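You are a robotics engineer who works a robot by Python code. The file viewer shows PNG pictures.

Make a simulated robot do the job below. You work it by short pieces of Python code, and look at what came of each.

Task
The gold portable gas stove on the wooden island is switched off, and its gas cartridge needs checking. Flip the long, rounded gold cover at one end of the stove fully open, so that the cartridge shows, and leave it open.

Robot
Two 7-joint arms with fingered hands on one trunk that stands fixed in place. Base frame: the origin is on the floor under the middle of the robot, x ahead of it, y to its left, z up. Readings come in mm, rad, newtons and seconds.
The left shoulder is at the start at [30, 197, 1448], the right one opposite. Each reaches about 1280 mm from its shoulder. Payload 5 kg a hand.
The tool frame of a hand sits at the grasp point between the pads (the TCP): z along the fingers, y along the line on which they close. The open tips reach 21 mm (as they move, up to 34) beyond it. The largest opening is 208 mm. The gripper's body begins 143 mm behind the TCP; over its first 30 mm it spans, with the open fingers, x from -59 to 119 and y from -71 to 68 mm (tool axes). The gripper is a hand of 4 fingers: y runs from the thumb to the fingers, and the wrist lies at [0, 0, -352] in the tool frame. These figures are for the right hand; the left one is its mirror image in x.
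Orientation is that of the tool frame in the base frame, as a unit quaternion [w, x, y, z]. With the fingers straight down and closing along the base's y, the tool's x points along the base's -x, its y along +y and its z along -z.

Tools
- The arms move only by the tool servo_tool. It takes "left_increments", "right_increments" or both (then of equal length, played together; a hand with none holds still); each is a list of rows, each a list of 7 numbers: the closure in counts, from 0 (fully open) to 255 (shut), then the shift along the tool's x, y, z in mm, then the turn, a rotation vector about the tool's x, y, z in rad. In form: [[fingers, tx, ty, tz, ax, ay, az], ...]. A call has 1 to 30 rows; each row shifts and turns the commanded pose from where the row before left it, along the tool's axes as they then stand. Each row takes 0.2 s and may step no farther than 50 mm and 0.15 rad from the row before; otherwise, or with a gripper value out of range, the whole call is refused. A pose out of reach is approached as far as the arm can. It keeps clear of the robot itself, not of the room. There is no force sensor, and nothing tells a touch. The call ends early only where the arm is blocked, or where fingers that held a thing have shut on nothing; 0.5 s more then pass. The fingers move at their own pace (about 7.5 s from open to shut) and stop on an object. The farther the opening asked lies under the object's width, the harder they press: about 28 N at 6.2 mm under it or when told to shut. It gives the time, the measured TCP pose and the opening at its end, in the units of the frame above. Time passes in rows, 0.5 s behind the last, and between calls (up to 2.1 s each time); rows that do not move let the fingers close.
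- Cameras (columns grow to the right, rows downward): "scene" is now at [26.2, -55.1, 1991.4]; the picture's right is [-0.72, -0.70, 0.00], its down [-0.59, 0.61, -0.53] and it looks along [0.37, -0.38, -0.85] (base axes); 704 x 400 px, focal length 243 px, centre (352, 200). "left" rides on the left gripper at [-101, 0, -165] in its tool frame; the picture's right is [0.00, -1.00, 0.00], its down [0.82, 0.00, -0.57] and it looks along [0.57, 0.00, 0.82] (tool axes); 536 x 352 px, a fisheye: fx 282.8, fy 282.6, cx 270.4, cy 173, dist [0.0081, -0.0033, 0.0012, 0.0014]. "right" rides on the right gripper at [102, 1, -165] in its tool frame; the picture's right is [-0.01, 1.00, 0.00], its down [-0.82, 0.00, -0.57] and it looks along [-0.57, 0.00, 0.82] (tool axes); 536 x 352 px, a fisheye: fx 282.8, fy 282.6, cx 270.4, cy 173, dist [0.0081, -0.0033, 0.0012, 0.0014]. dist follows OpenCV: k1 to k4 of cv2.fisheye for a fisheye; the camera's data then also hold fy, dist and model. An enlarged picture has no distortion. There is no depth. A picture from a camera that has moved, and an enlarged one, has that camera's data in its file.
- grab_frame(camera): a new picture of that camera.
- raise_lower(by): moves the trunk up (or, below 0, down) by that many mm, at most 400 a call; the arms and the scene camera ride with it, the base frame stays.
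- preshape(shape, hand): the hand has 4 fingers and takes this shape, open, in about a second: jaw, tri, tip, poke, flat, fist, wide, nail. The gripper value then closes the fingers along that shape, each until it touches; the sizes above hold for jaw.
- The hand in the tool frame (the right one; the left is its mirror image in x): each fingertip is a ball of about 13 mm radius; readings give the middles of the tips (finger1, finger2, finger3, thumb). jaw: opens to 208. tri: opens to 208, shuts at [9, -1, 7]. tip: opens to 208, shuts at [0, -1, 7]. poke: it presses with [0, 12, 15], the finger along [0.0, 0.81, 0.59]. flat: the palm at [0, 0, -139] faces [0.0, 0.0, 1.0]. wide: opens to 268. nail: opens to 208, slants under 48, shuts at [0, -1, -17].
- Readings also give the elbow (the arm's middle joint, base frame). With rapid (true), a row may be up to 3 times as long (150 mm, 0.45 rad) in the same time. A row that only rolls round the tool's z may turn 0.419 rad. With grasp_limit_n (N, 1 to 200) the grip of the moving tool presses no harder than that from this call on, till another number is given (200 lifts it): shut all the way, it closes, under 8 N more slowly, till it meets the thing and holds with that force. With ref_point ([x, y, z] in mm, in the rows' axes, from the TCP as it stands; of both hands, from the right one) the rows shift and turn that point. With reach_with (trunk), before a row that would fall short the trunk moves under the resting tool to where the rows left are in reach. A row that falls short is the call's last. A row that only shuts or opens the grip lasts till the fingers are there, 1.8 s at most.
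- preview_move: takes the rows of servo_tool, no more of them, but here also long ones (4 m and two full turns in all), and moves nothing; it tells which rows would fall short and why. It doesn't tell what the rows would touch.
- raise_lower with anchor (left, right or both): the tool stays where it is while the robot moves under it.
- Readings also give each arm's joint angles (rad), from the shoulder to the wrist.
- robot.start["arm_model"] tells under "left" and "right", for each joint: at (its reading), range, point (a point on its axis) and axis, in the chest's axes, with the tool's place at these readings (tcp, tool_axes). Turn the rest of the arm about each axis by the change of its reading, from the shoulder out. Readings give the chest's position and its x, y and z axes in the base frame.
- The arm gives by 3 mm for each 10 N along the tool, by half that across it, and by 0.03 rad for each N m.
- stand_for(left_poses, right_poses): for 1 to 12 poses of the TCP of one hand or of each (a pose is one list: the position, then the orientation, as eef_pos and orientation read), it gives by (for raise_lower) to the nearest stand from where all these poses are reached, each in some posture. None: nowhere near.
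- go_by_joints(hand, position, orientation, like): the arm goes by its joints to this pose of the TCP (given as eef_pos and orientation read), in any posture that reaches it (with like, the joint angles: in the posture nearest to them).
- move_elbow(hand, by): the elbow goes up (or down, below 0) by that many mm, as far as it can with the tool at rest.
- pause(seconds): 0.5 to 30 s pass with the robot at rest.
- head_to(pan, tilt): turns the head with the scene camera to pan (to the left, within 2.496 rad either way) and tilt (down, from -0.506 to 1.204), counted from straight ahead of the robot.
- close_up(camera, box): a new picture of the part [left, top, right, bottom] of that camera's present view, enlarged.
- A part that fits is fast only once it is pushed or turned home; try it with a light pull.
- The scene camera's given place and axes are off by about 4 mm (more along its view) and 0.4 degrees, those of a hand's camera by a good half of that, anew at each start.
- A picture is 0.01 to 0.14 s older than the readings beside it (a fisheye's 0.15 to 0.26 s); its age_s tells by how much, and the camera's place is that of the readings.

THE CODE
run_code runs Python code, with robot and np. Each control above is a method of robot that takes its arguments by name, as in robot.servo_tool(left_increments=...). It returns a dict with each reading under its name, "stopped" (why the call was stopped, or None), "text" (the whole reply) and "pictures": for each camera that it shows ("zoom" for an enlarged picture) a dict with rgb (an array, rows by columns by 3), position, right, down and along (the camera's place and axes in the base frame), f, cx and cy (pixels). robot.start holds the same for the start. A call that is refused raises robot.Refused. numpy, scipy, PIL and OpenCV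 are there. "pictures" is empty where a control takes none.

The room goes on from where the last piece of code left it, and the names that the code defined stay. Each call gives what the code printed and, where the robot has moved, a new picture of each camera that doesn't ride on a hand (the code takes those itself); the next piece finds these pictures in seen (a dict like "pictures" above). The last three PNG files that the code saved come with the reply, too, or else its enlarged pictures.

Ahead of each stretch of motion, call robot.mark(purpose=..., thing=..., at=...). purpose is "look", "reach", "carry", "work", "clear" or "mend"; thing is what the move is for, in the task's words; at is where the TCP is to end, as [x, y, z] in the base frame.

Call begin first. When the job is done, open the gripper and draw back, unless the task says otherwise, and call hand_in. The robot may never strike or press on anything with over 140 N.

Request:
begin()

```text
The code runs in /workdir/runs/start0.
time: 0.0
left_eef_pos: [725.3, -97.0, 1209.7]
left_orientation: [-0.001, 0.0, 1.0, 0.0]
left_finger_gap: 207.8
left_shape: jaw
left_fingertips: [[-37.8, 117.5, 8.3], [0.3, 116.9, 8.4], [36.7, 116.6, 8.1], [-0.4, -120.4, 6.0]]
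left_joint angles: [-0.586, 0.899, -0.258, 1.407, -0.141, 0.997, 2.065]
left_elbow: [368.9, 91.7, 1769.4]
right_eef_pos: [541.6, -682.5, 1226.9]
right_orientation: [-0.001, 0.0, 1.0, 0.001]
right_finger_gap: 208.0
right_shape: jaw
right_fingertips: [[37.5, 115.5, 8.3], [0.1, 116.2, 8.4], [-37.4, 116.0, 8.8], [0.2, -118.5, 5.9]]
right_joint angles: [0.721, 0.398, 0.059, 1.569, -0.358, 0.979, -2.066]
right_elbow: [200.5, -479.7, 1794.4]
trunk travel left (down, up): [-300.0, 190.0]
chest position: [4.7, -4.0, 1446.2]
chest axes: [[1.0, -0.0002, -0.0038], [0.0002, 1.0, 0.0026], [0.0038, -0.0026, 1.0]]
head pan, tilt: [-0.798, 1.012]
at 0 s; pictures: scene
```

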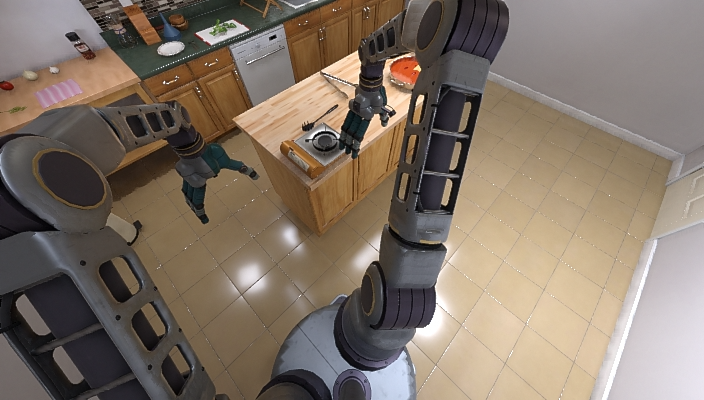

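```python
from PIL import Image
print(robot.start.keys())
print(robot.start['arm_model'])
def save(p,name,scale=1):
    im=Image.fromarray(np.asarray(p['rgb']).astype(np.uint8))
    if scale!=1: im=im.resize((int(im.width*scale),int(im.height*scale)),Image.LANCZOS)
    im.save(name)
def meta(p): return {k:v for k,v in p.items() if k!='rgb'}
z=robot.close_up(camera='scene',box=[260,105,380,190])
print(z['text'])
z0=z['pictures']['zoom'];print(meta(z0),z0['rgb'].shape)
save(z0,'z0.png')
r=robot.grab_frame(camera='right');print(r['text']);r0=r['pictures']['right'];save(r0,'r0.png',2)
l=robot.grab_frame(camera='left');l0=l['pictures']['left'];save(l0,'l0.png',2)
print(meta(r0),meta(l0))
print(meta(robot.start['pictures']['scene']))
```

```text
dict_keys(['stopped', 'text', 'time', 'left_eef_pos', 'left_orientation', 'left_finger_gap', 'left_shape', 'left_fingertips', 'left_joint angles', 'left_elbow', 'right_eef_pos', 'right_orientation', 'right_finger_gap', 'right_shape', 'right_fingertips', 'right_joint angles', 'right_elbow', 'trunk travel left (down, up)', 'chest position', 'chest axes', 'head pan, tilt', 'pictures', 'arm_model'])
{'left': {'at': [-0.58643, 0.89919, -0.25779, 1.40656, -0.14137, 0.99606, 2.06542], 'range': [[-2.25147, 2.25147], [-1.46608, 2.05949], [-2.56563, 2.56563], [0.03491, 2.56563], [-2.86234, 2.86234], [-2.00713, 2.00713], [-3.00197, 3.00197]], 'point': [[25.1, 139.2, -165.8], [24.5, 200.7, 1.3], [117.6, 173.2, 106.9], [362.8, 92.9, 324.8], [490.8, 30.7, 284.9], [713.6, -89.7, 123.6], [714.1, -90.1, 53.6]], 'axis': [[-0.0036, 0.3454, 0.9385], [0.5545, 0.7817, -0.2855], [-0.6492, 0.1916, -0.7361], [0.4035, 0.9071, -0.1197], [-0.7423, 0.401, 0.5369], [0.4749, 0.88, -0.0008], [-0.0066, 0.0044, 1.0]], 'slides': [False, False, False, False, False, False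, False], 'tcp': [716.0, -91.3, -228.5], 'tool_axes': [[-1.0, 0.0002, -0.0066], [0.0002, 1.0, -0.0044], [0.0066, -0.0044, -1.0]]}, 'right': {'at': [0.72012, 0.39759, 0.06004, 1.56923, -0.35797, 0.97983, -2.06682], 'range': [[-2.25147, 2.25147], [-1.46608, 2.05949], [-2.56563, 2.56563], [0.03491, 2.56563], [-2.86234, 2.86234], [-2.00713, 2.00713], [-3.00197, 3.00197]], 'point': [[25.1, -132.5, -165.0], [24.5, -193.1, 2.3], [65.8, -272.6, 114.4], [193.9, -475.2, 352.3], [309.9, -555.2, 308.2], [530.4, -674.6, 142.8], [530.8, -674.9, 72.8]], 'axis': [[0.0036, 0.3404, -0.9403], [0.6585, 0.7068, 0.2584], [0.288, -0.5539, 0.7812], [0.6156, 0.7319, 0.292], [0.734, -0.3977, -0.5506], [0.4761, 0.8794, -0.0005], [0.0067, -0.0042, -1.0]], 'slides': [False, False, False, False, False, False, False], 'tcp': [532.7, -676.1, -209.3], 'tool_axes': [[-1.0, 0.0002, -0.0067], [0.0002, 1.0, -0.0042], [0.0067, -0.0042, -1.0]]}}
4.71 times; it has an f, cx and cy of its own
{'position': array([  26.2,  -55.1, 1991.4]), 'right': array([-0.7163, -0.6978,  0.0009]), 'down': array([-0.5939,  0.6089, -0.5258]), 'along': array([ 0.3664, -0.3772, -0.8506]), 'f': 1144.1, 'cx': 502.6, 'cy': 447.1, 'age_s': 0.032} (400, 704, 3)
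taken
{'position': array([ 441.8, -681.8, 1391.9]), 'right': array([0.0039, 1.    , 0.0019]), 'down': array([ 0.8214, -0.0042,  0.5703]), 'along': array([ 5.703e-01, -6.000e-04, -8.214e-01]), 'f': 282.8, 'cx': 270.4, 'cy': 173.0, 'fy': 282.6, 'dist': array([ 0.0081, -0.0033,  0.0012,  0.0014]), 'model': 'fisheye', 'age_s': 0.182} {'position': array([ 829.6,  -96.8, 1373.2]), 'right': array([ 0.0041, -1.    , -0.0011]), 'down': array([-0.8203, -0.004 ,  0.5719]), 'along': array([-0.5719, -0.0015, -0.8203]), 'f': 282.8, 'cx': 270.4, 'cy': 173.0, 'fy': 282.6, 'dist': array([ 0.0081, -0.0033,  0.0012,  0.0014]), 'model': 'fisheye', 'age_s': 0.242}
{'position': array([  26.2,  -55.1, 1991.4]), 'right': array([-0.7163, -0.6978,  0.0009]), 'down': array([-0.5939,  0.6089, -0.5258]), 'along': array([ 0.3664, -0.3772, -0.8506]), 'f': 243.1, 'cx': 352.0, 'cy': 200.0, 'age_s': 0.032}
at 0 s; pictures: z0.png, r0.png, l0.png
```

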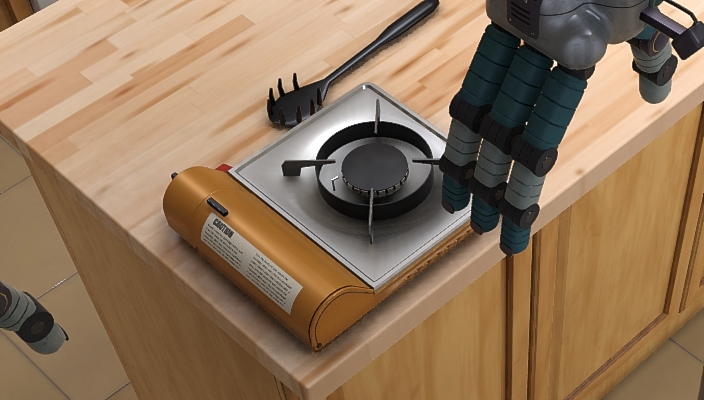

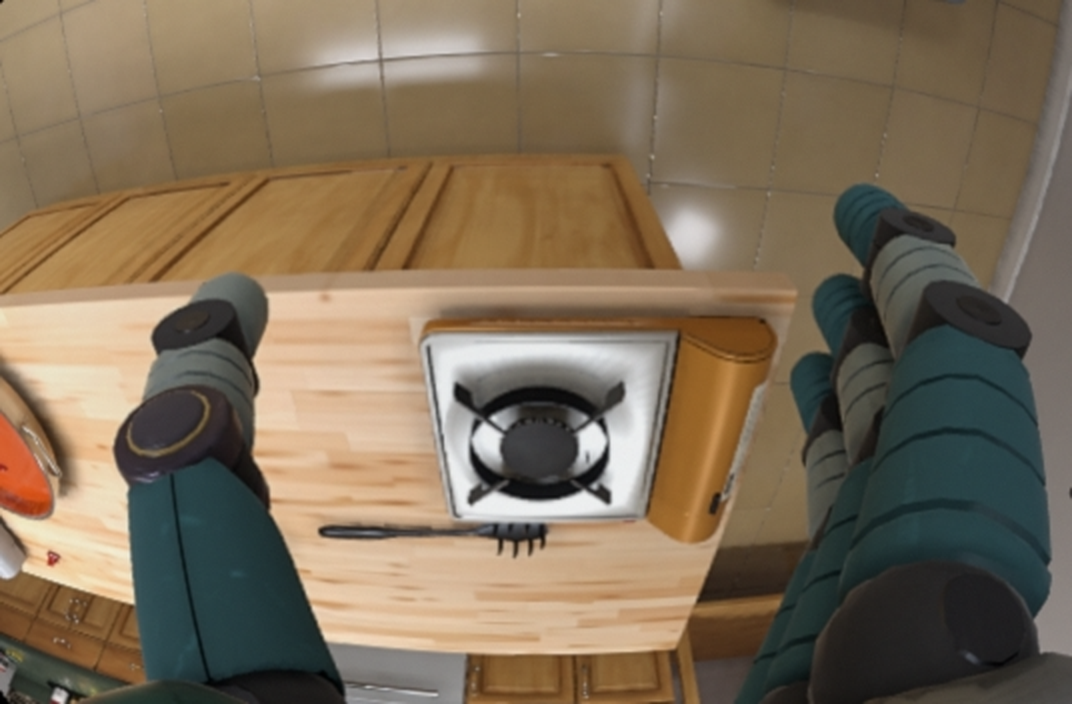

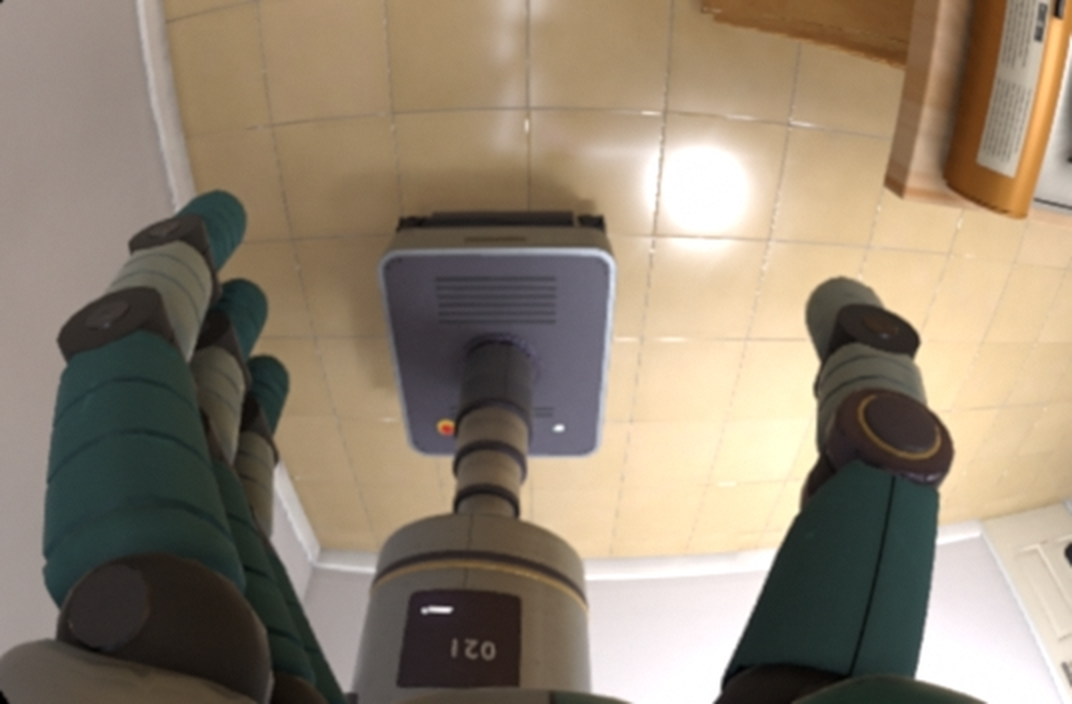

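```python
z1=robot.close_up(camera='scene',box=[280,130,335,186])['pictures']['zoom'];save(z1,'z1.png',2);print(meta(z1),z1['rgb'].shape)
z2=robot.close_up(camera='right',box=[300,145,420,285])['pictures']['zoom'];save(z2,'z2.png',2);print(meta(z2),z2['rgb'].shape)
z3=robot.close_up(camera='left',box=[430,0,536,120])['pictures']['zoom'];save(z3,'z3.png',2);print(meta(z3),z3['rgb'].shape)
```

```text
{'position': array([  26.2,  -55.1, 1991.4]), 'right': array([-0.7163, -0.6978,  0.0009]), 'down': array([-0.5939,  0.6089, -0.5258]), 'along': array([ 0.3664, -0.3772, -0.8506]), 'f': 1736.6, 'cx': 669.9, 'cy': 500.0, 'age_s': 0.032} (400, 704, 3)
{'position': array([ 441.8, -681.8, 1391.9]), 'right': array([0.0039, 1.    , 0.0019]), 'down': array([ 0.8214, -0.0042,  0.5703]), 'along': array([ 5.703e-01, -6.000e-04, -8.214e-01]), 'f': 934.3, 'cx': -70.9, 'cy': 102.1, 'age_s': 0.182} (536, 536, 3)
{'position': array([ 829.6,  -96.8, 1373.2]), 'right': array([ 0.0041, -1.    , -0.0011]), 'down': array([-0.8203, -0.004 ,  0.5719]), 'along': array([-0.5719, -0.0015, -0.8203]), 'f': 512.6, 'cx': -328.1, 'cy': 603.8, 'age_s': 0.242} (536, 536, 3)
at 0 s; pictures: z1.png, z2.png, z3.png
```

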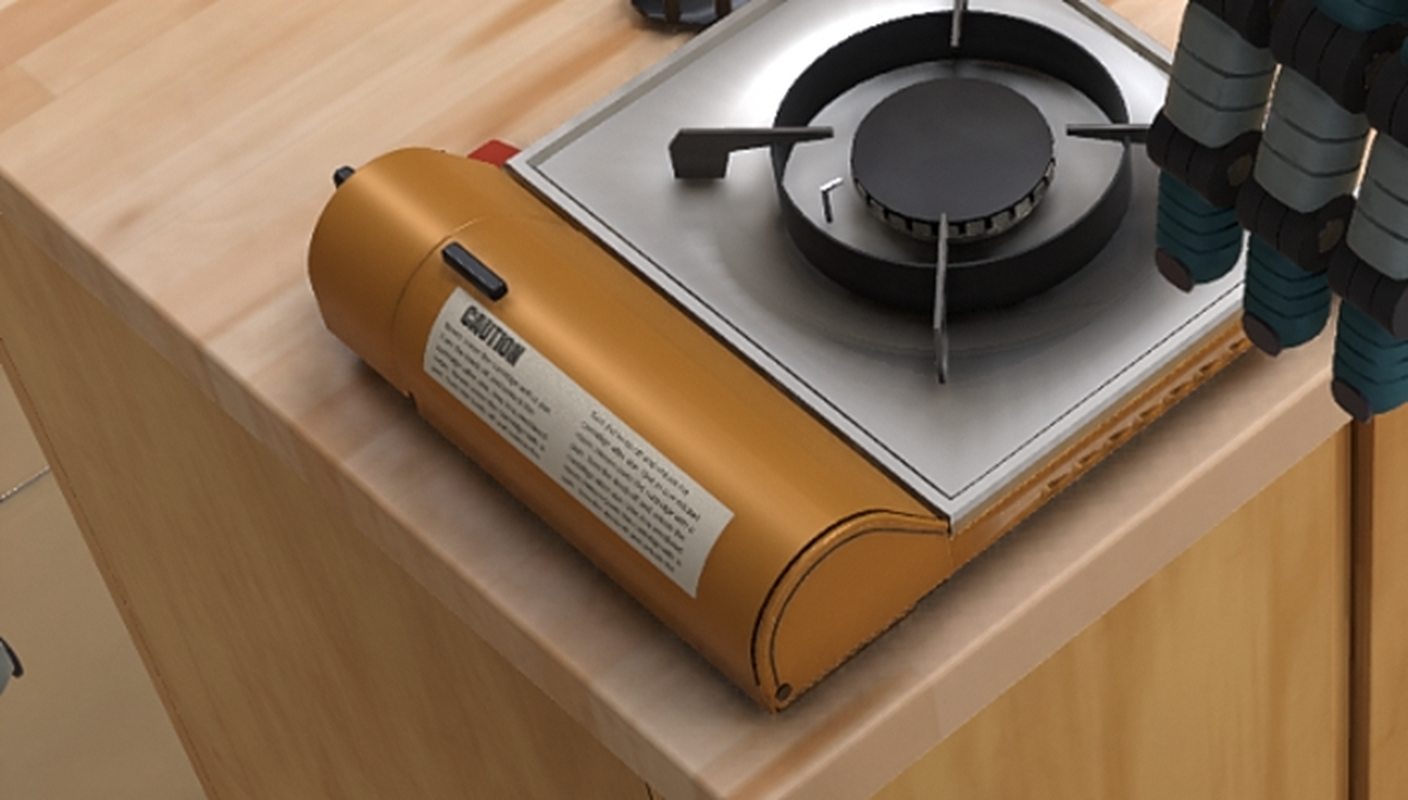

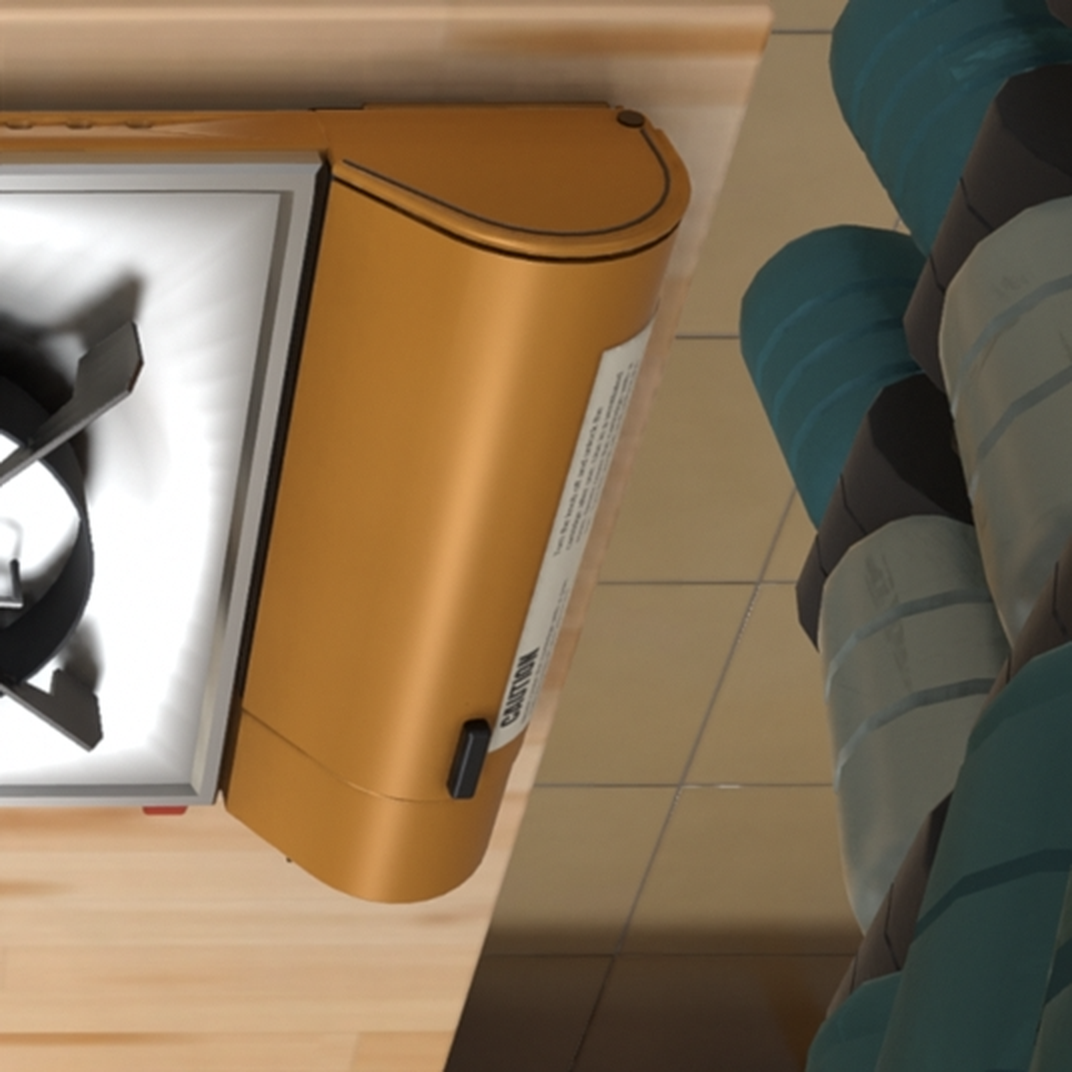

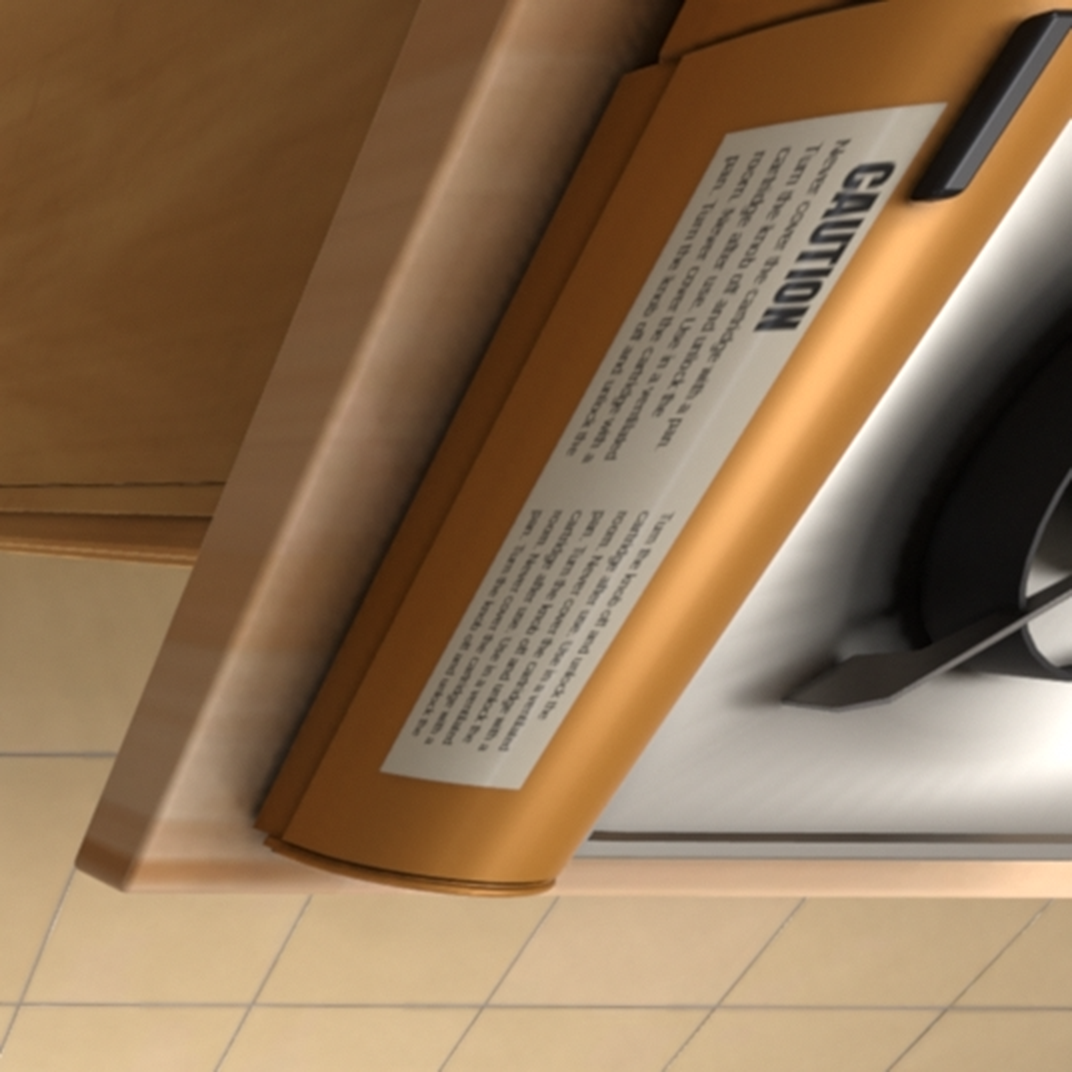

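```python
def ray(p,u,v,s=1):
    u=(u+0.5)/s-0.5 if s!=1 else u; v=(v+0.5)/s-0.5 if s!=1 else v
    x=(u-p['cx'])/p['f']; y=(v-p['cy'])/p.get('fy',p['f'])
    if p.get('model')=='fisheye':
        import cv2
        K=np.array([[p['f'],0,p['cx']],[0,p['fy'],p['cy']],[0,0,1]])
        x,y=cv2.fisheye.undistortPoints(np.array([[[u,v]]],float),K,np.array(p['dist']))[0,0]
    d=np.array(p['right'])*x+np.array(p['down'])*y+np.array(p['along'])
    return np.array(p['position'],float),d/np.linalg.norm(d)
def tri(*rays):
    A=np.zeros((3,3));b=np.zeros(3)
    for o,d in rays:
        M=np.eye(3)-np.outer(d,d);A+=M;b+=M@o
    X=np.linalg.solve(A,b)
    return X.round(1),[round(float(np.linalg.norm(np.cross(X-o,d))),1) for o,d in rays]
def hit(r,ax,val):
    o,d=r;return (o+d*(val-o[ax])/d[ax]).round(1)
def proj(p,X,s=1):
    d=np.array(X,float)-p['position'];x,y,zz=d@p['right'],d@p['down'],d@p['along']
    if p.get('model')=='fisheye':
        r=np.hypot(x,y);th=np.arctan2(r,zz);k=p['dist'];td=th*(1+k[0]*th**2+k[1]*th**4+k[2]*th**6+k[3]*th**8)
        u,v=p['cx']+p['f']*td*x/r,p['cy']+p['fy']*td*y/r
    else: u,v=p['cx']+p['f']*x/zz,p['cy']+p['f']*y/zz
    return np.array([(u+.5)*s-.5,(v+.5)*s-.5])
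R1=lambda u,v:ray(z1,u,v,2);R2=lambda u,v:ray(z2,u,v,2);R3=lambda u,v:ray(z3,u,v,2)
print('rivet',tri(R1(783,691),R2(631,119)))
print('label top near',tri(R1(734,514),R2(603,351),R3(521,789)))
print('label top far',tri(R1(458,288),R2(490,752),R3(946,102)))
print('label bot near',tri(R1(694,598),R3(381,771)))
print('label bot far',tri(R1(424,369),R3(726,134)))
print('tab near',tri(R1(497,285),R2(479,724),R3(955,192)))
print('tab far',tri(R1(451,247),R2(463,792),R3(1062,16)))
print('plate corner near',tri(R1(952,522),R2(322,160)))
print('plate corner far',tri(R1(507,163),R2(216,802)))
print('cover inner near',tri(R1(938,513),R2(333,178)))
print('cover inner far',tri(R1(556,216),R2(243,708)))
print('table corner',tri(R2(772,8),R3(128,890)))
```

```text
rivet (array([ 717.6, -468. ,  952.9]), [1.0, 1.0])
label top near (array([ 751.2, -486.7, 1012.9]), [2.5, 1.6, 1.4])
label top far (array([ 910.4, -485.8, 1013. ]), [2.7, 2.2, 1.3])
label bot near (array([ 750.2, -460.7,  987.5]), [1.7, 1.7])
label bot far (array([ 908.2, -459.5,  988.6]), [1.1, 1.1])
tab near (array([ 893.3, -494.1, 1019.1]), [2.8, 1.7, 1.9])
tab far (array([ 922.8, -493.8, 1019. ]), [2.2, 1.6, 1.1])
plate corner near (array([ 719.1, -557.2,  971.5]), [0.5, 0.5])
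plate corner far (array([ 986.5, -557.6,  973. ]), [1.3, 1.3])
cover inner near (array([ 723. , -554.5,  975.3]), [0.0, 0.0])
cover inner far (array([ 948.1, -552.5,  968.7]), [2.6, 2.6])
table corner (array([ 692.4, -430. ,  937.9]), [0.2, 0.2])
at 0 s; pictures: none, as the robot has not moved
```

```python
for uv in [(333,178),(380,200),(430,226),(480,247),(520,257),(570,261),(620,257),(660,241),(680,222)]:
    print('z2 cover edge',uv,hit(R2(*uv),0,723))
for uv in [(938,513),(900,510),(870,511),(840,522),(810,542),(785,570),(765,604),(755,640),(757,682)]:
    print('z1 cover edge',uv,hit(R1(*uv),0,723))
print(hit(R1(775,711),0,718),hit(R1(950,573),0,718))
for uv in [(281,838),(256,826),(330,858),(400,876),(480,884),(550,880)]:
    print('z3',uv,hit(R3(*uv),0,723))
for uv in [(678,62),(623,76),(281,838),(256,826)]:
    print('z3 y',uv,hit(R3(*uv),1,-460),hit(R3(*uv),1,-465))
z4=robot.close_up(camera='right',box=[340,235,375,270])['pictures']['zoom'];save(z4,'z4.png',2);print(meta(z4))
z5=robot.close_up(camera='left',box=[495,0,536,35])['pictures']['zoom'];save(z5,'z5.png',2)
z6=robot.close_up(camera='right',box=[330,145,395,200])['pictures']['zoom'];save(z6,'z6.png',2)
```

```text
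z2 cover edge (333, 178) [ 723.  -554.5  975.3]
z2 cover edge (380, 200) [ 723.  -544.3  985.7]
z2 cover edge (430, 226) [ 723.  -534.1  997.7]
z2 cover edge (480, 247) [ 723.  -523.7 1007. ]
z2 cover edge (520, 257) [ 723.  -514.8 1011.4]
z2 cover edge (570, 261) [ 723.  -502.7 1013.1]
z2 cover edge (620, 257) [ 723.  -489.6 1011.5]
z2 cover edge (660, 241) [ 723.  -477.  1004.7]
z2 cover edge (680, 222) [ 723.  -468.9  996.4]
z1 cover edge (938, 513) [ 723.  -554.5  975.2]
z1 cover edge (900, 510) [ 723.  -537.7  991.5]
z1 cover edge (870, 511) [ 723.  -524.5 1002.3]
z1 cover edge (840, 522) [ 723.  -510.8 1007.9]
z1 cover edge (810, 542) [ 723.  -496.5 1009. ]
z1 cover edge (785, 570) [ 723.  -483.7 1004.3]
z1 cover edge (765, 604) [ 723.  -472.4  994.8]
z1 cover edge (755, 640) [ 723.  -465.   980.4]
z1 cover edge (757, 682) [ 723.  -461.8  958.1]
[ 718.  -463.5  943.1] [ 718.  -552.3  945.7]
z3 (281, 838) [ 723.  -454.9  970.4]
z3 (256, 826) [ 723.  -457.9  953.2]
z3 (330, 858) [ 723.  -452.9  996.7]
z3 (400, 876) [ 723.  -460.4 1017.8]
z3 (480, 884) [ 723.  -480.2 1026.3]
z3 (550, 880) [ 723.  -508.5 1021.6]
z3 y (678, 62) [ 927.7 -460.   964.4] [ 929.  -465.   958.7]
z3 y (623, 76) [ 928.6 -460.   949. ] [ 929.9 -465.   943.2]
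z3 y (281, 838) [ 721.5 -460.   964.7] [ 720. -465.  959.]
z3 y (256, 826) [ 722.4 -460.   950.7] [ 720.9 -465.   944.9]
{'position': array([ 441.8, -681.8, 1391.9]), 'right': array([0.0039, 1.    , 0.0019]), 'down': array([ 0.8214, -0.0042,  0.5703]), 'along': array([ 5.703e-01, -6.000e-04, -8.214e-01]), 'f': 1999.5, 'cx': -391.0, 'cy': -334.2, 'age_s': 0.182}
at 0 s; pictures: z4.png, z5.png, z6.png
```

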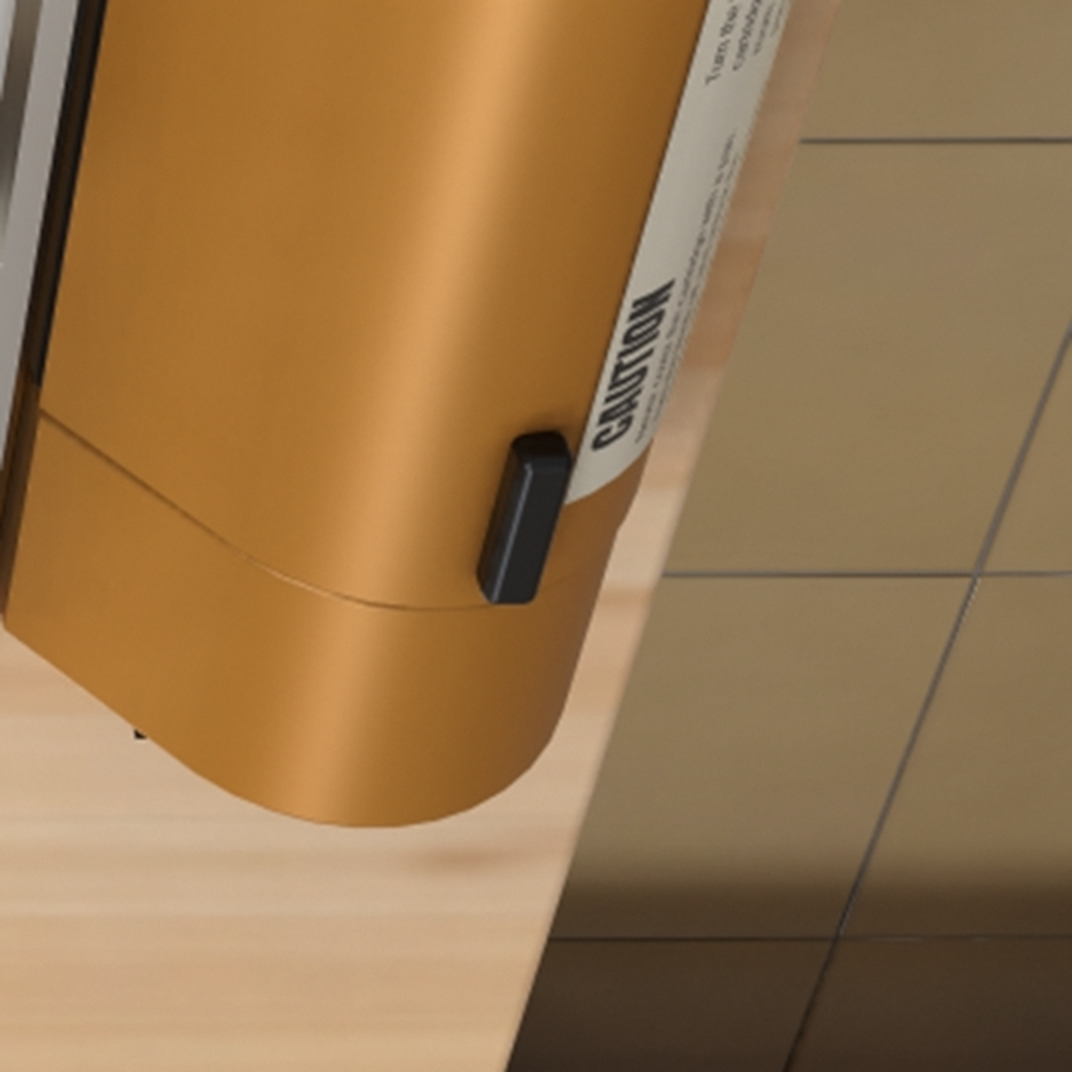

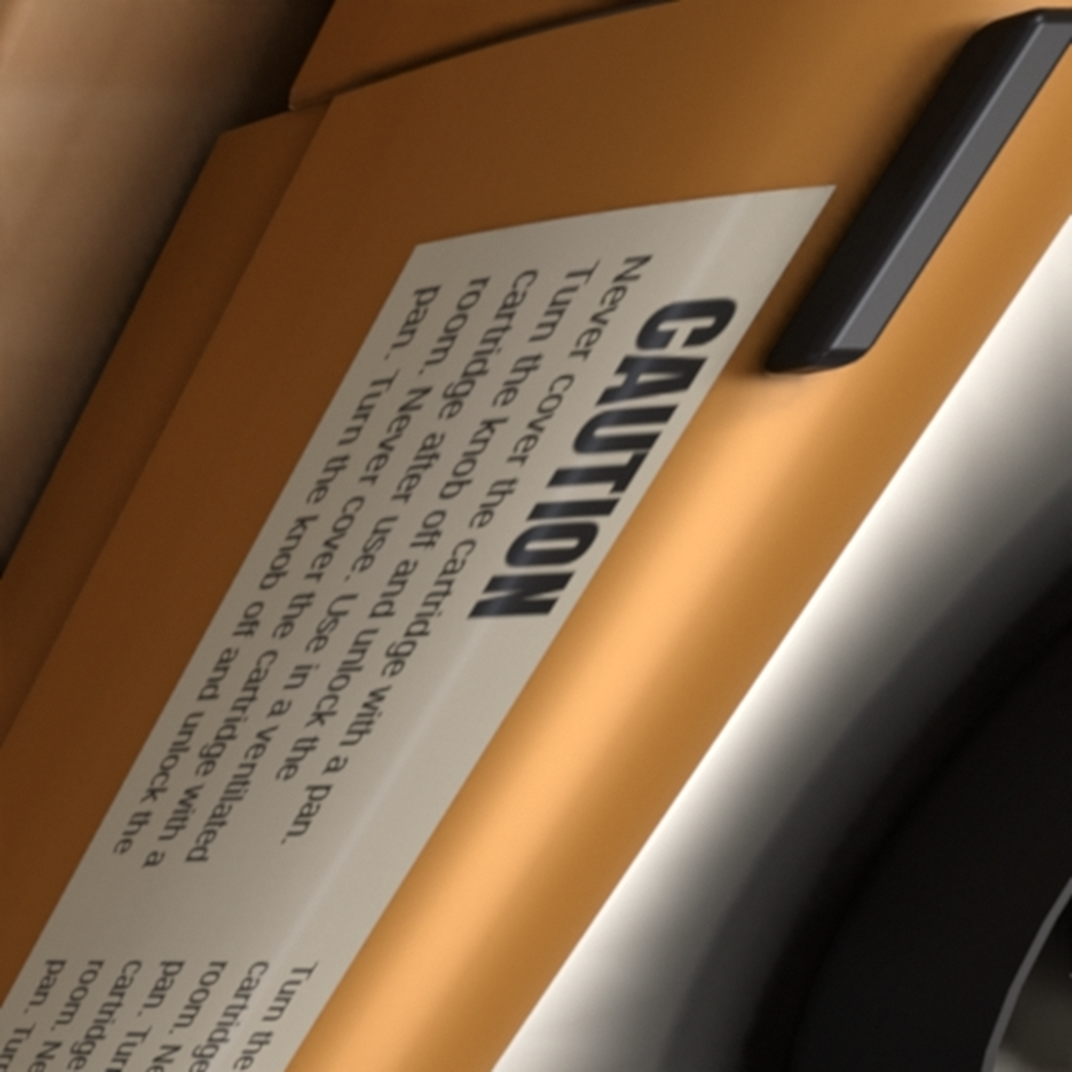

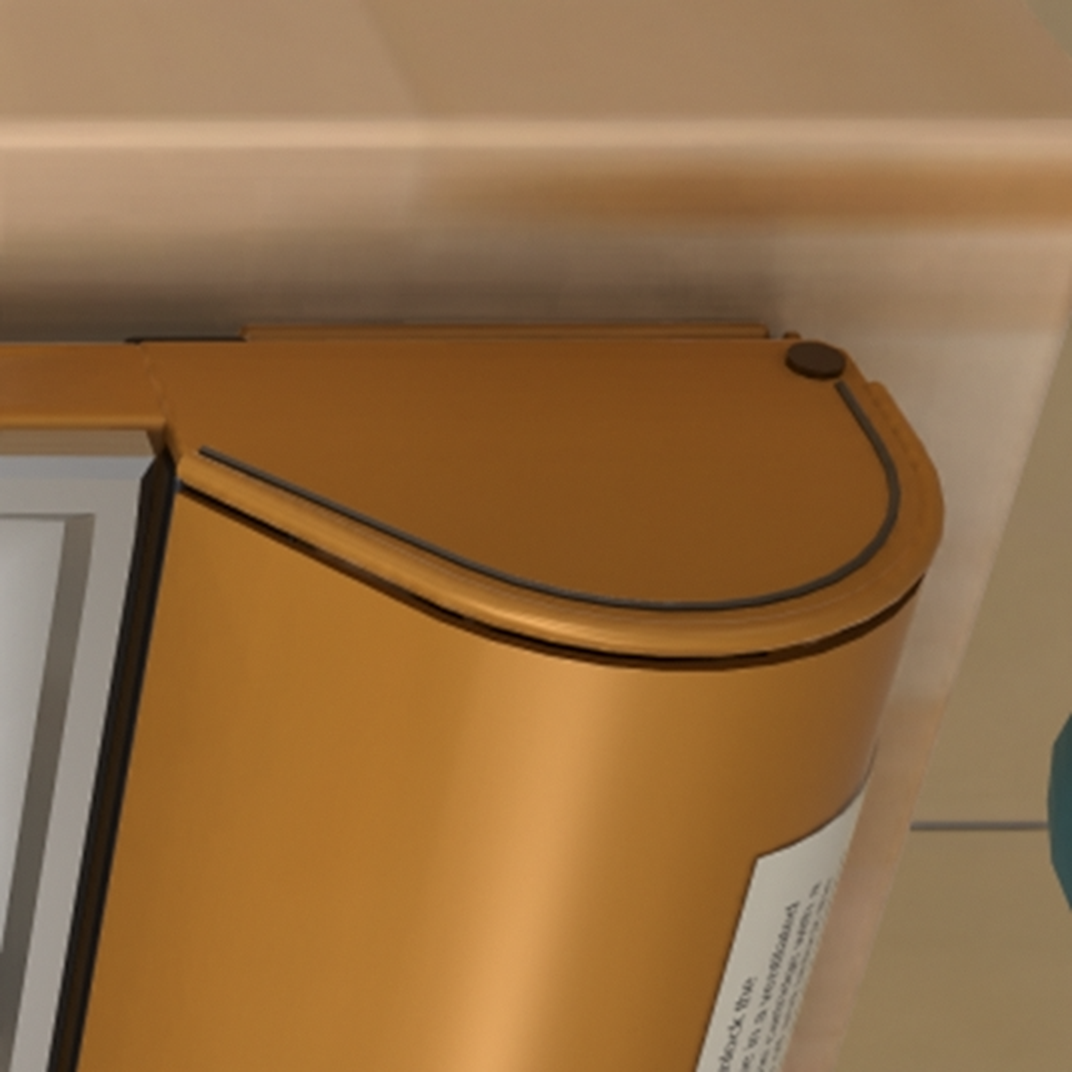

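```python
R4=lambda u,v:ray(z4,u,v,2);R5=lambda u,v:ray(z5,u,v,2);R6=lambda u,v:ray(z6,u,v,2)
print('top near inner',tri(R4(529,468),R5(868,349)))
print('top near outer',tri(R4(564,466),R5(833,351)))
print('top far outer',tri(R4(530,600),R5(1037,23)))
print('base near outer',tri(R4(562,434),R5(768,368)))
print('label corner',tri(R4(563,505),R5(835,185)))
print('base near inner',hit(R4(514,437),0,893),'outer',hit(R4(562,434),0,893),'top',hit(R4(529,468),0,894),hit(R4(564,466),0,894))
print('rivet',hit(R6(815,360),0,717.6))
print('table corner top',tri(ray(z0,305,391),R2(770,40),R3(135,880)))
from scipy.spatial.transform import Rotation as Rot, Slerp
def q2R(q): return Rot.from_quat([q[1],q[2],q[3],q[0]])
def R2q(R): q=R.as_quat(); return [float(q[3]),float(q[0]),float(q[1]),float(q[2])]
DOWN=Rot.from_matrix(np.diag([-1.,1,-1]))
def ori(tilt,roll,yaw=0):
    # tilt: fingers lean toward +x; yaw: about the tab's normal; roll: with the opening cover
    return Rot.from_euler('x',-roll,degrees=True)*Rot.from_euler('z',-yaw,degrees=True)*Rot.from_euler('y',-tilt,degrees=True)*DOWN
def rows_from(p0,R0,poses):
    rows=[];p=np.array(p0,float);R=R0
    for g,pp,RR in poses:
        rows.append([float(g)]+[float(a) for a in R.inv().apply(np.array(pp)-p)]+[float(a) for a in (R.inv()*RR).as_rotvec()])
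        p=np.array(pp,float);R=RR
    return rows
st=robot.start
pL=np.array(st['left_eef_pos']);RL=q2R(st['left_orientation'])
H=np.array([908,-468,953.])
def arc(p,R,th):
    Q=Rot.from_euler('x',-th,degrees=True);return H+Q.apply(np.array(p)-H),Q*R
for tilt,yaw in [(45,0),(45,10),(50,10),(55,0),(55,10),(40,15)]:
    R=ori(tilt,10,yaw);p=np.array([908,-493,1024])-R.apply([0,-1,7])
    n=np.array([0,np.sin(np.radians(10)),np.cos(np.radians(10))])
    poses=[(200,p+50*n,R),(200,p,R)]+[(255,*arc(p,R,t)) for t in range(15,121,15)]
    r=robot.preview_move(left_increments=rows_from(pL,RL,poses))
    print(tilt,yaw,R.apply([0,0,1]).round(2),np.linalg.norm(p-R.apply([0,0,352])-[30,197,1448]).round(),r['text'])
```

```text
top near inner (array([ 893.8, -498. , 1020.7]), [1.1, 1.1])
top near outer (array([ 893.4, -493.3, 1020.9]), [0.9, 0.9])
top far outer (array([ 922.5, -492.6, 1020.8]), [1.2, 1.2])
base near outer (array([ 892.8, -492.1, 1015.6]), [1.0, 1.0])
label corner (array([ 910.3, -488.1, 1013.7]), [1.2, 1.2])
base near inner [ 893.  -499.7 1017.1] outer [ 893.  -492.8 1016.7] top [ 894.  -498.7 1021.8] [ 894.  -493.7 1021.5]
rivet [ 717.6 -468.7  954.5]
table corner top (array([ 697.2, -427.1,  936.9]), [7.6, 5.1, 3.9])
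45 0 [ 0.71 -0.12 -0.7 ] 914.0 left hand would fall short: row 9, 10 (row 9: joint 2, 7 at its end (1 is at the shoulder); short by 19.0 mm and 0.244 rad; the last pose is in reach with the trunk moved by -250.0 mm; with reach_with the robot looks for a place from which the rows are in reach)
left fingertips at the last pose, as now bent (base frame): [[934.0, -450.0, 834.0], [908.0, -470.0, 851.0], [882.0, -490.0, 868.0], [906.0, -316.0, 1032.0]]
45 10 [ 0.7  -0.24 -0.68] 889.0 left hand would fall short: row 8, 9, 10 (row 8: joint 2, 7 at its end (1 is at the shoulder); short by 4.0 mm and 0.035 rad; the last pose is in reach with the trunk moved by -200.0 mm; with reach_with the robot looks for a place from which the rows are in reach)
left fingertips at the last pose, as now bent (base frame): [[954.0, -446.0, 839.0], [928.0, -469.0, 852.0], [902.0, -492.0, 866.0], [886.0, -318.0, 1030.0]]
50 10 [ 0.75 -0.24 -0.61] 879.0 left hand would fall short: row 9, 10 (row 9: joint 2, 7 at its end (1 is at the shoulder); short by 22.0 mm and 0.279 rad; the last pose is in reach with the trunk moved by -200.0 mm; with reach_with the robot looks for a place from which the rows are in reach)
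left fingertips at the last pose, as now bent (base frame): [[952.0, -444.0, 838.0], [928.0, -469.0, 853.0], [905.0, -493.0, 868.0], [885.0, -318.0, 1031.0]]
55 0 [ 0.82 -0.1  -0.56] 904.0 left hand would fall short: row 9, 10 (row 9: joint 2, 7 at its end (1 is at the shoulder); short by 10.0 mm and 0.14 rad; the last pose is in reach with the trunk moved by -200.0 mm; with reach_with the robot looks for a place from which the rows are in reach)
left fingertips at the last pose, as now bent (base frame): [[929.0, -447.0, 832.0], [908.0, -470.0, 851.0], [887.0, -493.0, 871.0], [906.0, -317.0, 1032.0]]
55 10 [ 0.81 -0.24 -0.54] 874.0 left hand would fall short: row 9, 10 (row 9: joint 2, 7 at its end (1 is at the shoulder); short by 22.0 mm and 0.262 rad; the last pose is in reach with the trunk moved by -200.0 mm; with reach_with the robot looks for a place from which the rows are in reach)
left fingertips at the last pose, as now bent (base frame): [[949.0, -443.0, 836.0], [928.0, -468.0, 853.0], [907.0, -494.0, 869.0], [885.0, -318.0, 1031.0]]
40 15 [ 0.62 -0.3  -0.73] 892.0 left hand would fall short: row 8, 9, 10 (row 8: joint 2, 7 at its end (1 is at the shoulder); short by 10.0 mm and 0.122 rad; the last pose is in reach with the trunk moved by -250.0 mm; with reach_with the robot looks for a place from which the rows are in reach)
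left fingertips at the last pose, as now bent (base frame): [[966.0, -444.0, 845.0], [939.0, -467.0, 855.0], [911.0, -490.0, 864.0], [876.0, -319.0, 1029.0]]
at 0 s; pictures: scene
```

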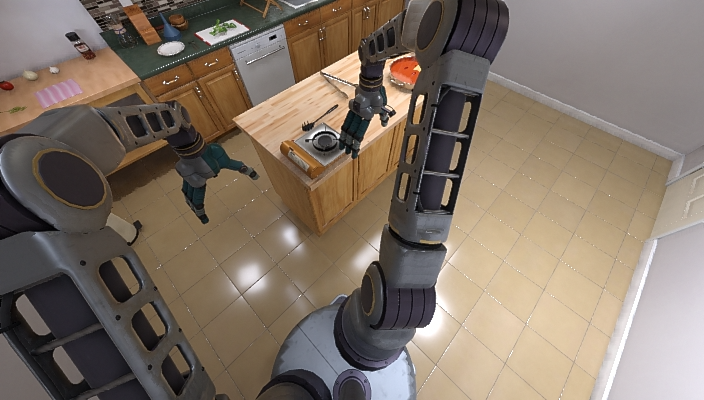

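```python
robot.mark(purpose='reach',thing='black tab of the gold cover',at=[903,-492,1030])
r=robot.preshape(shape='tip',hand='left');print(r['text']);last=r
l1=robot.grab_frame(camera='left')['pictures']['left'];save(l1,'l1.png',2)
z7=robot.close_up(camera='scene',box=[150,110,360,250])['pictures']['zoom'];save(z7,'z7.png',2)
```

```text
time: 0.9
left_eef_pos: [725.3, -96.7, 1209.9]
left_orientation: [-0.001, 0.0, 1.0, 0.002]
left_finger_gap: 207.9
left_shape: tip
left_fingertips: [[-37.2, 163.3, -17.9], [0.3, 116.9, 8.4], [36.7, 163.1, -18.8], [-0.4, -120.4, 6.0]]
left_joint angles: [-0.586, 0.901, -0.258, 1.405, -0.141, 0.998, 2.066]
left_elbow: [368.9, 91.7, 1769.4]
right_eef_pos: [541.7, -682.2, 1226.7]
right_orientation: [-0.001, 0.0, 1.0, 0.001]
right_finger_gap: 208.0
right_shape: jaw
right_fingertips: [[37.5, 115.5, 8.3], [0.1, 116.2, 8.4], [-37.4, 116.0, 8.8], [0.2, -118.5, 5.9]]
right_joint angles: [0.721, 0.398, 0.059, 1.569, -0.358, 0.981, -2.066]
right_elbow: [200.5, -479.7, 1794.4]
trunk travel left (down, up): [-300.0, 190.0]
chest position: [4.7, -4.1, 1446.2]
chest axes: [[1.0, 0.0, -0.0038], [0.0, 1.0, 0.0027], [0.0038, -0.0027, 1.0]]
head pan, tilt: [-0.798, 1.012]
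at 1 s; pictures: scene, l1.png, z7.png
```

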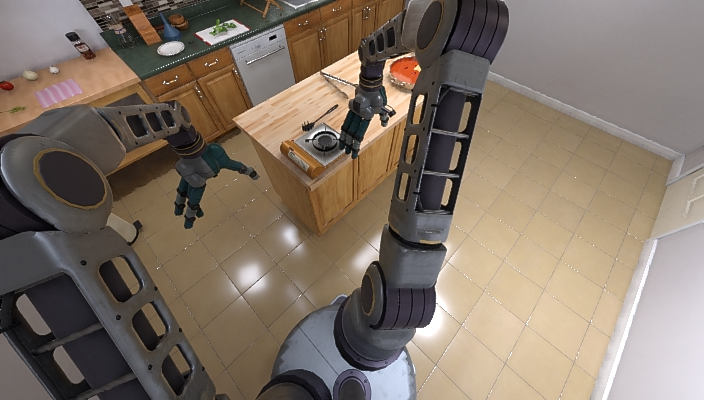

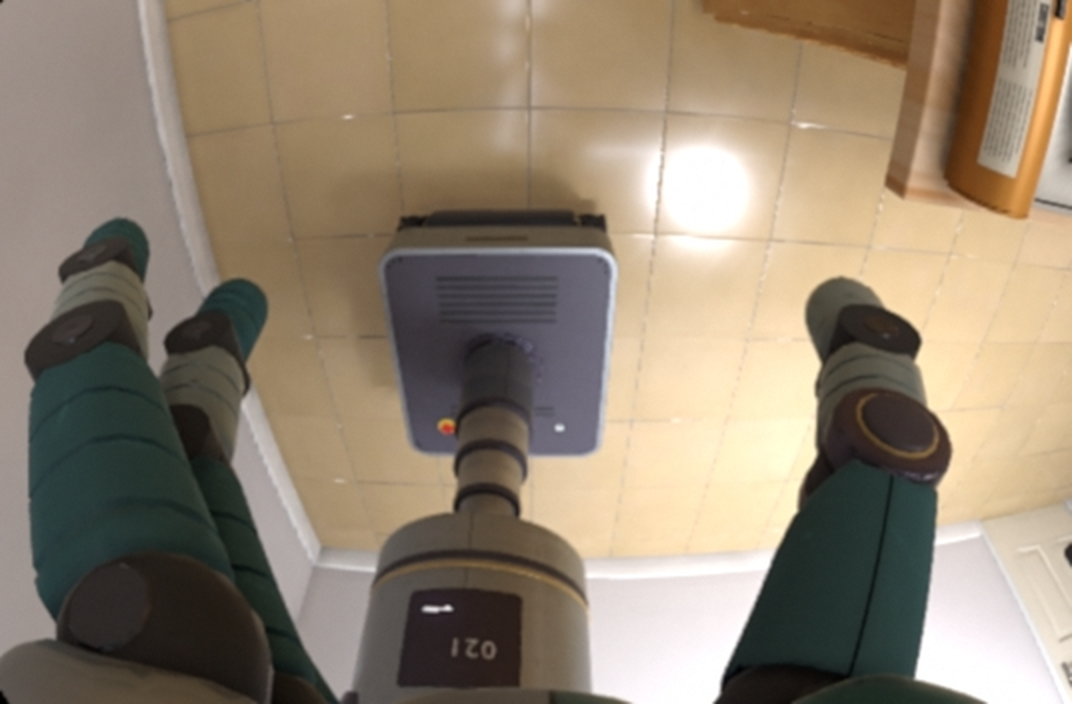

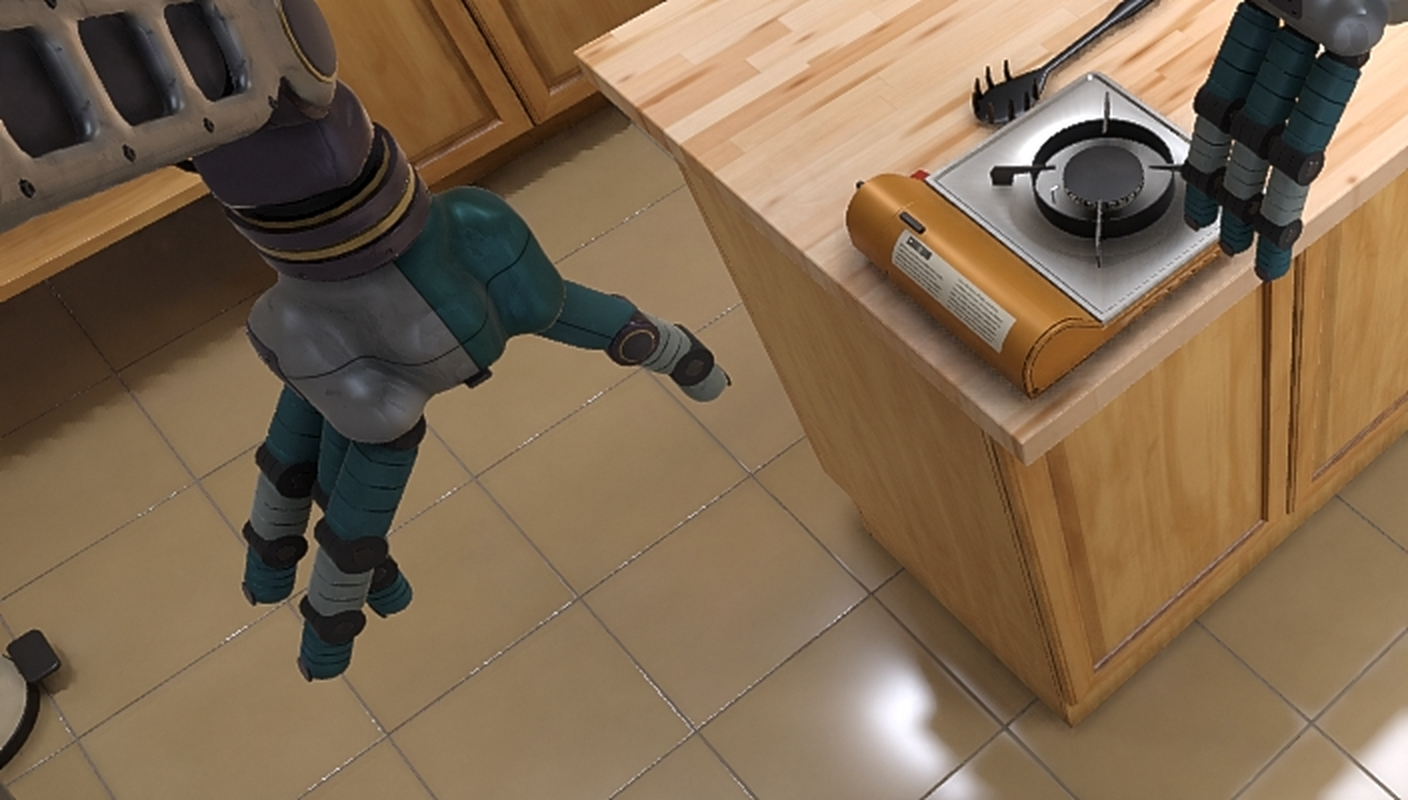

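```python
print('cabinet foot',hit(ray(z7,1071,725,2),2,0))
print('cab corner',tri(ray(z7,1071,725,2),ray(r0,622,157,2)))
print('table corner',tri(ray(z7,1020,442,2),R2(770,45),R3(135,885)), tri(ray(z7,1026,463,2),R2(772,8),R3(77,862)))
pL=np.array(last['left_eef_pos']);RL=q2R(last['left_orientation'])
H=np.array([908,-468,954.])
G=np.array([908,-493.7,1027.])
for tilt,yaw,roll in [(48,5,10),(50,5,8),(55,4,8),(52,4,8)]:
    R=ori(tilt,roll,yaw);p=G-R.apply([0,-1,7])
    print('---',tilt,yaw,roll,'reach',np.linalg.norm(p-R.apply([0,0,352])-[30,197,1448]).round())
    for t in (0,45,75,90,100,110):
        pp,RR=arc(p,R,t)
        print(t,'splay',(pp+RR.apply([37,163,-18])).round(),'fing',(pp+RR.apply([0,15,8])).round(),'wrist',(pp+RR.apply([0,0,-352])).round())
    n=np.array([0,np.sin(np.radians(10)),np.cos(np.radians(10))])
    poses=[(200,p+35*n,R),(200,p,R)]+[(255,*arc(p,R,t)) for t in range(5,121,5)]
    r=robot.preview_move(left_increments=rows_from(pL,RL,poses));print(r['text'].split('\n')[0])
```

```text
cabinet foot [ 825.1 -463.3    0. ]
cab corner (array([ 839. , -471.3,  -37.6]), [1.1, 1.1])
table corner (array([ 696.8, -428.2,  940. ]), [5.7, 5.4, 2.1]) (array([ 695.9, -421.1,  914. ]), [9.4, 8.6, 1.4])
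--- 48 5 10 reach 895.0
0 splay [ 879. -331.  987.] fing [ 910. -478. 1024.] wrist [ 642. -428. 1259.]
45 splay [ 879. -347.  881.] fing [ 910. -426. 1010.] wrist [ 642. -224. 1142.]
75 splay [ 879. -400.  830.] fing [ 910. -403.  982.] wrist [ 642. -163.  994.]
90 splay [ 879. -435.  817.] fing [ 910. -398.  964.] wrist [ 642. -163.  914.]
100 splay [ 879. -459.  813.] fing [ 910. -398.  952.] wrist [ 642. -174.  862.]
110 splay [ 879. -484.  814.] fing [ 910. -399.  940.] wrist [ 642. -195.  812.]
left hand would fall short: row 21, 22, 23, 24, 25, 26 (row 21: joint 2, 7 at its end (1 is at the shoulder); short by 5.0 mm and 0.052 rad; the last pose is in reach with the trunk moved by -250.0 mm; with reach_with the robot looks for a place from which the rows are in reach)
--- 50 5 8 reach 897.0
0 splay [ 880. -330.  992.] fing [ 910. -478. 1024.] wrist [ 634. -437. 1252.]
45 splay [ 880. -344.  883.] fing [ 910. -426. 1011.] wrist [ 634. -235. 1143.]
75 splay [ 880. -396.  830.] fing [ 910. -403.  982.] wrist [ 634. -172. 1001.]
90 splay [ 880. -430.  816.] fing [ 910. -398.  964.] wrist [ 634. -170.  923.]
100 splay [ 880. -455.  811.] fing [ 910. -397.  952.] wrist [ 634. -180.  872.]
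110 splay [ 880. -480.  811.] fing [ 910. -399.  939.] wrist [ 634. -199.  823.]
left hand would fall short: row 22, 23, 24, 25, 26 (row 22: joint 2, 7 at its end (1 is at the shoulder); short by 9.0 mm and 0.087 rad; the last pose is in reach with the trunk moved by -250.0 mm; with reach_with the robot looks for a place from which the rows are in reach)
--- 55 4 8 reach 895.0
0 splay [ 878. -331.  988.] fing [ 910. -478. 1024.] wrist [ 615. -444. 1228.]
45 splay [ 878. -347.  881.] fing [ 910. -425. 1011.] wrist [ 615. -257. 1131.]
75 splay [ 878. -400.  831.] fing [ 910. -403.  982.] wrist [ 615. -197. 1001.]
90 splay [ 878. -434.  817.] fing [ 910. -398.  964.] wrist [ 615. -194.  930.]
100 splay [ 878. -458.  813.] fing [ 910. -397.  952.] wrist [ 615. -202.  883.]
110 splay [ 878. -483.  814.] fing [ 910. -399.  939.] wrist [ 615. -219.  838.]
left hand would fall short: row 22, 23, 24, 25, 26 (row 22: joint 2, 7 at its end (1 is at the shoulder); short by 6.0 mm and 0.07 rad; the last pose is in reach with the trunk moved by -250.0 mm; with reach_with the robot looks for a place from which the rows are in reach)
--- 52 4 8 reach 898.0
0 splay [ 877. -331.  990.] fing [ 910. -478. 1024.] wrist [ 626. -442. 1243.]
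45 splay [ 877. -345.  882.] fing [ 910. -425. 1011.] wrist [ 626. -246. 1140.]
75 splay [ 877. -398.  831.] fing [ 910. -403.  982.] wrist [ 626. -182. 1004.]
90 splay [ 877. -432.  817.] fing [ 910. -398.  964.] wrist [ 626. -179.  928.]
100 splay [ 877. -456.  812.] fing [ 910. -397.  952.] wrist [ 626. -188.  879.]
110 splay [ 877. -481.  813.] fing [ 910. -399.  939.] wrist [ 626. -205.  831.]
left hand would fall short: row 22, 23, 24, 25, 26 (row 22: joint 2, 7 at its end (1 is at the shoulder); short by 7.0 mm and 0.07 rad; the last pose is in reach with the trunk moved by -250.0 mm; with reach_with the robot looks for a place from which the rows are in reach)
at 1 s; pictures: scene
```

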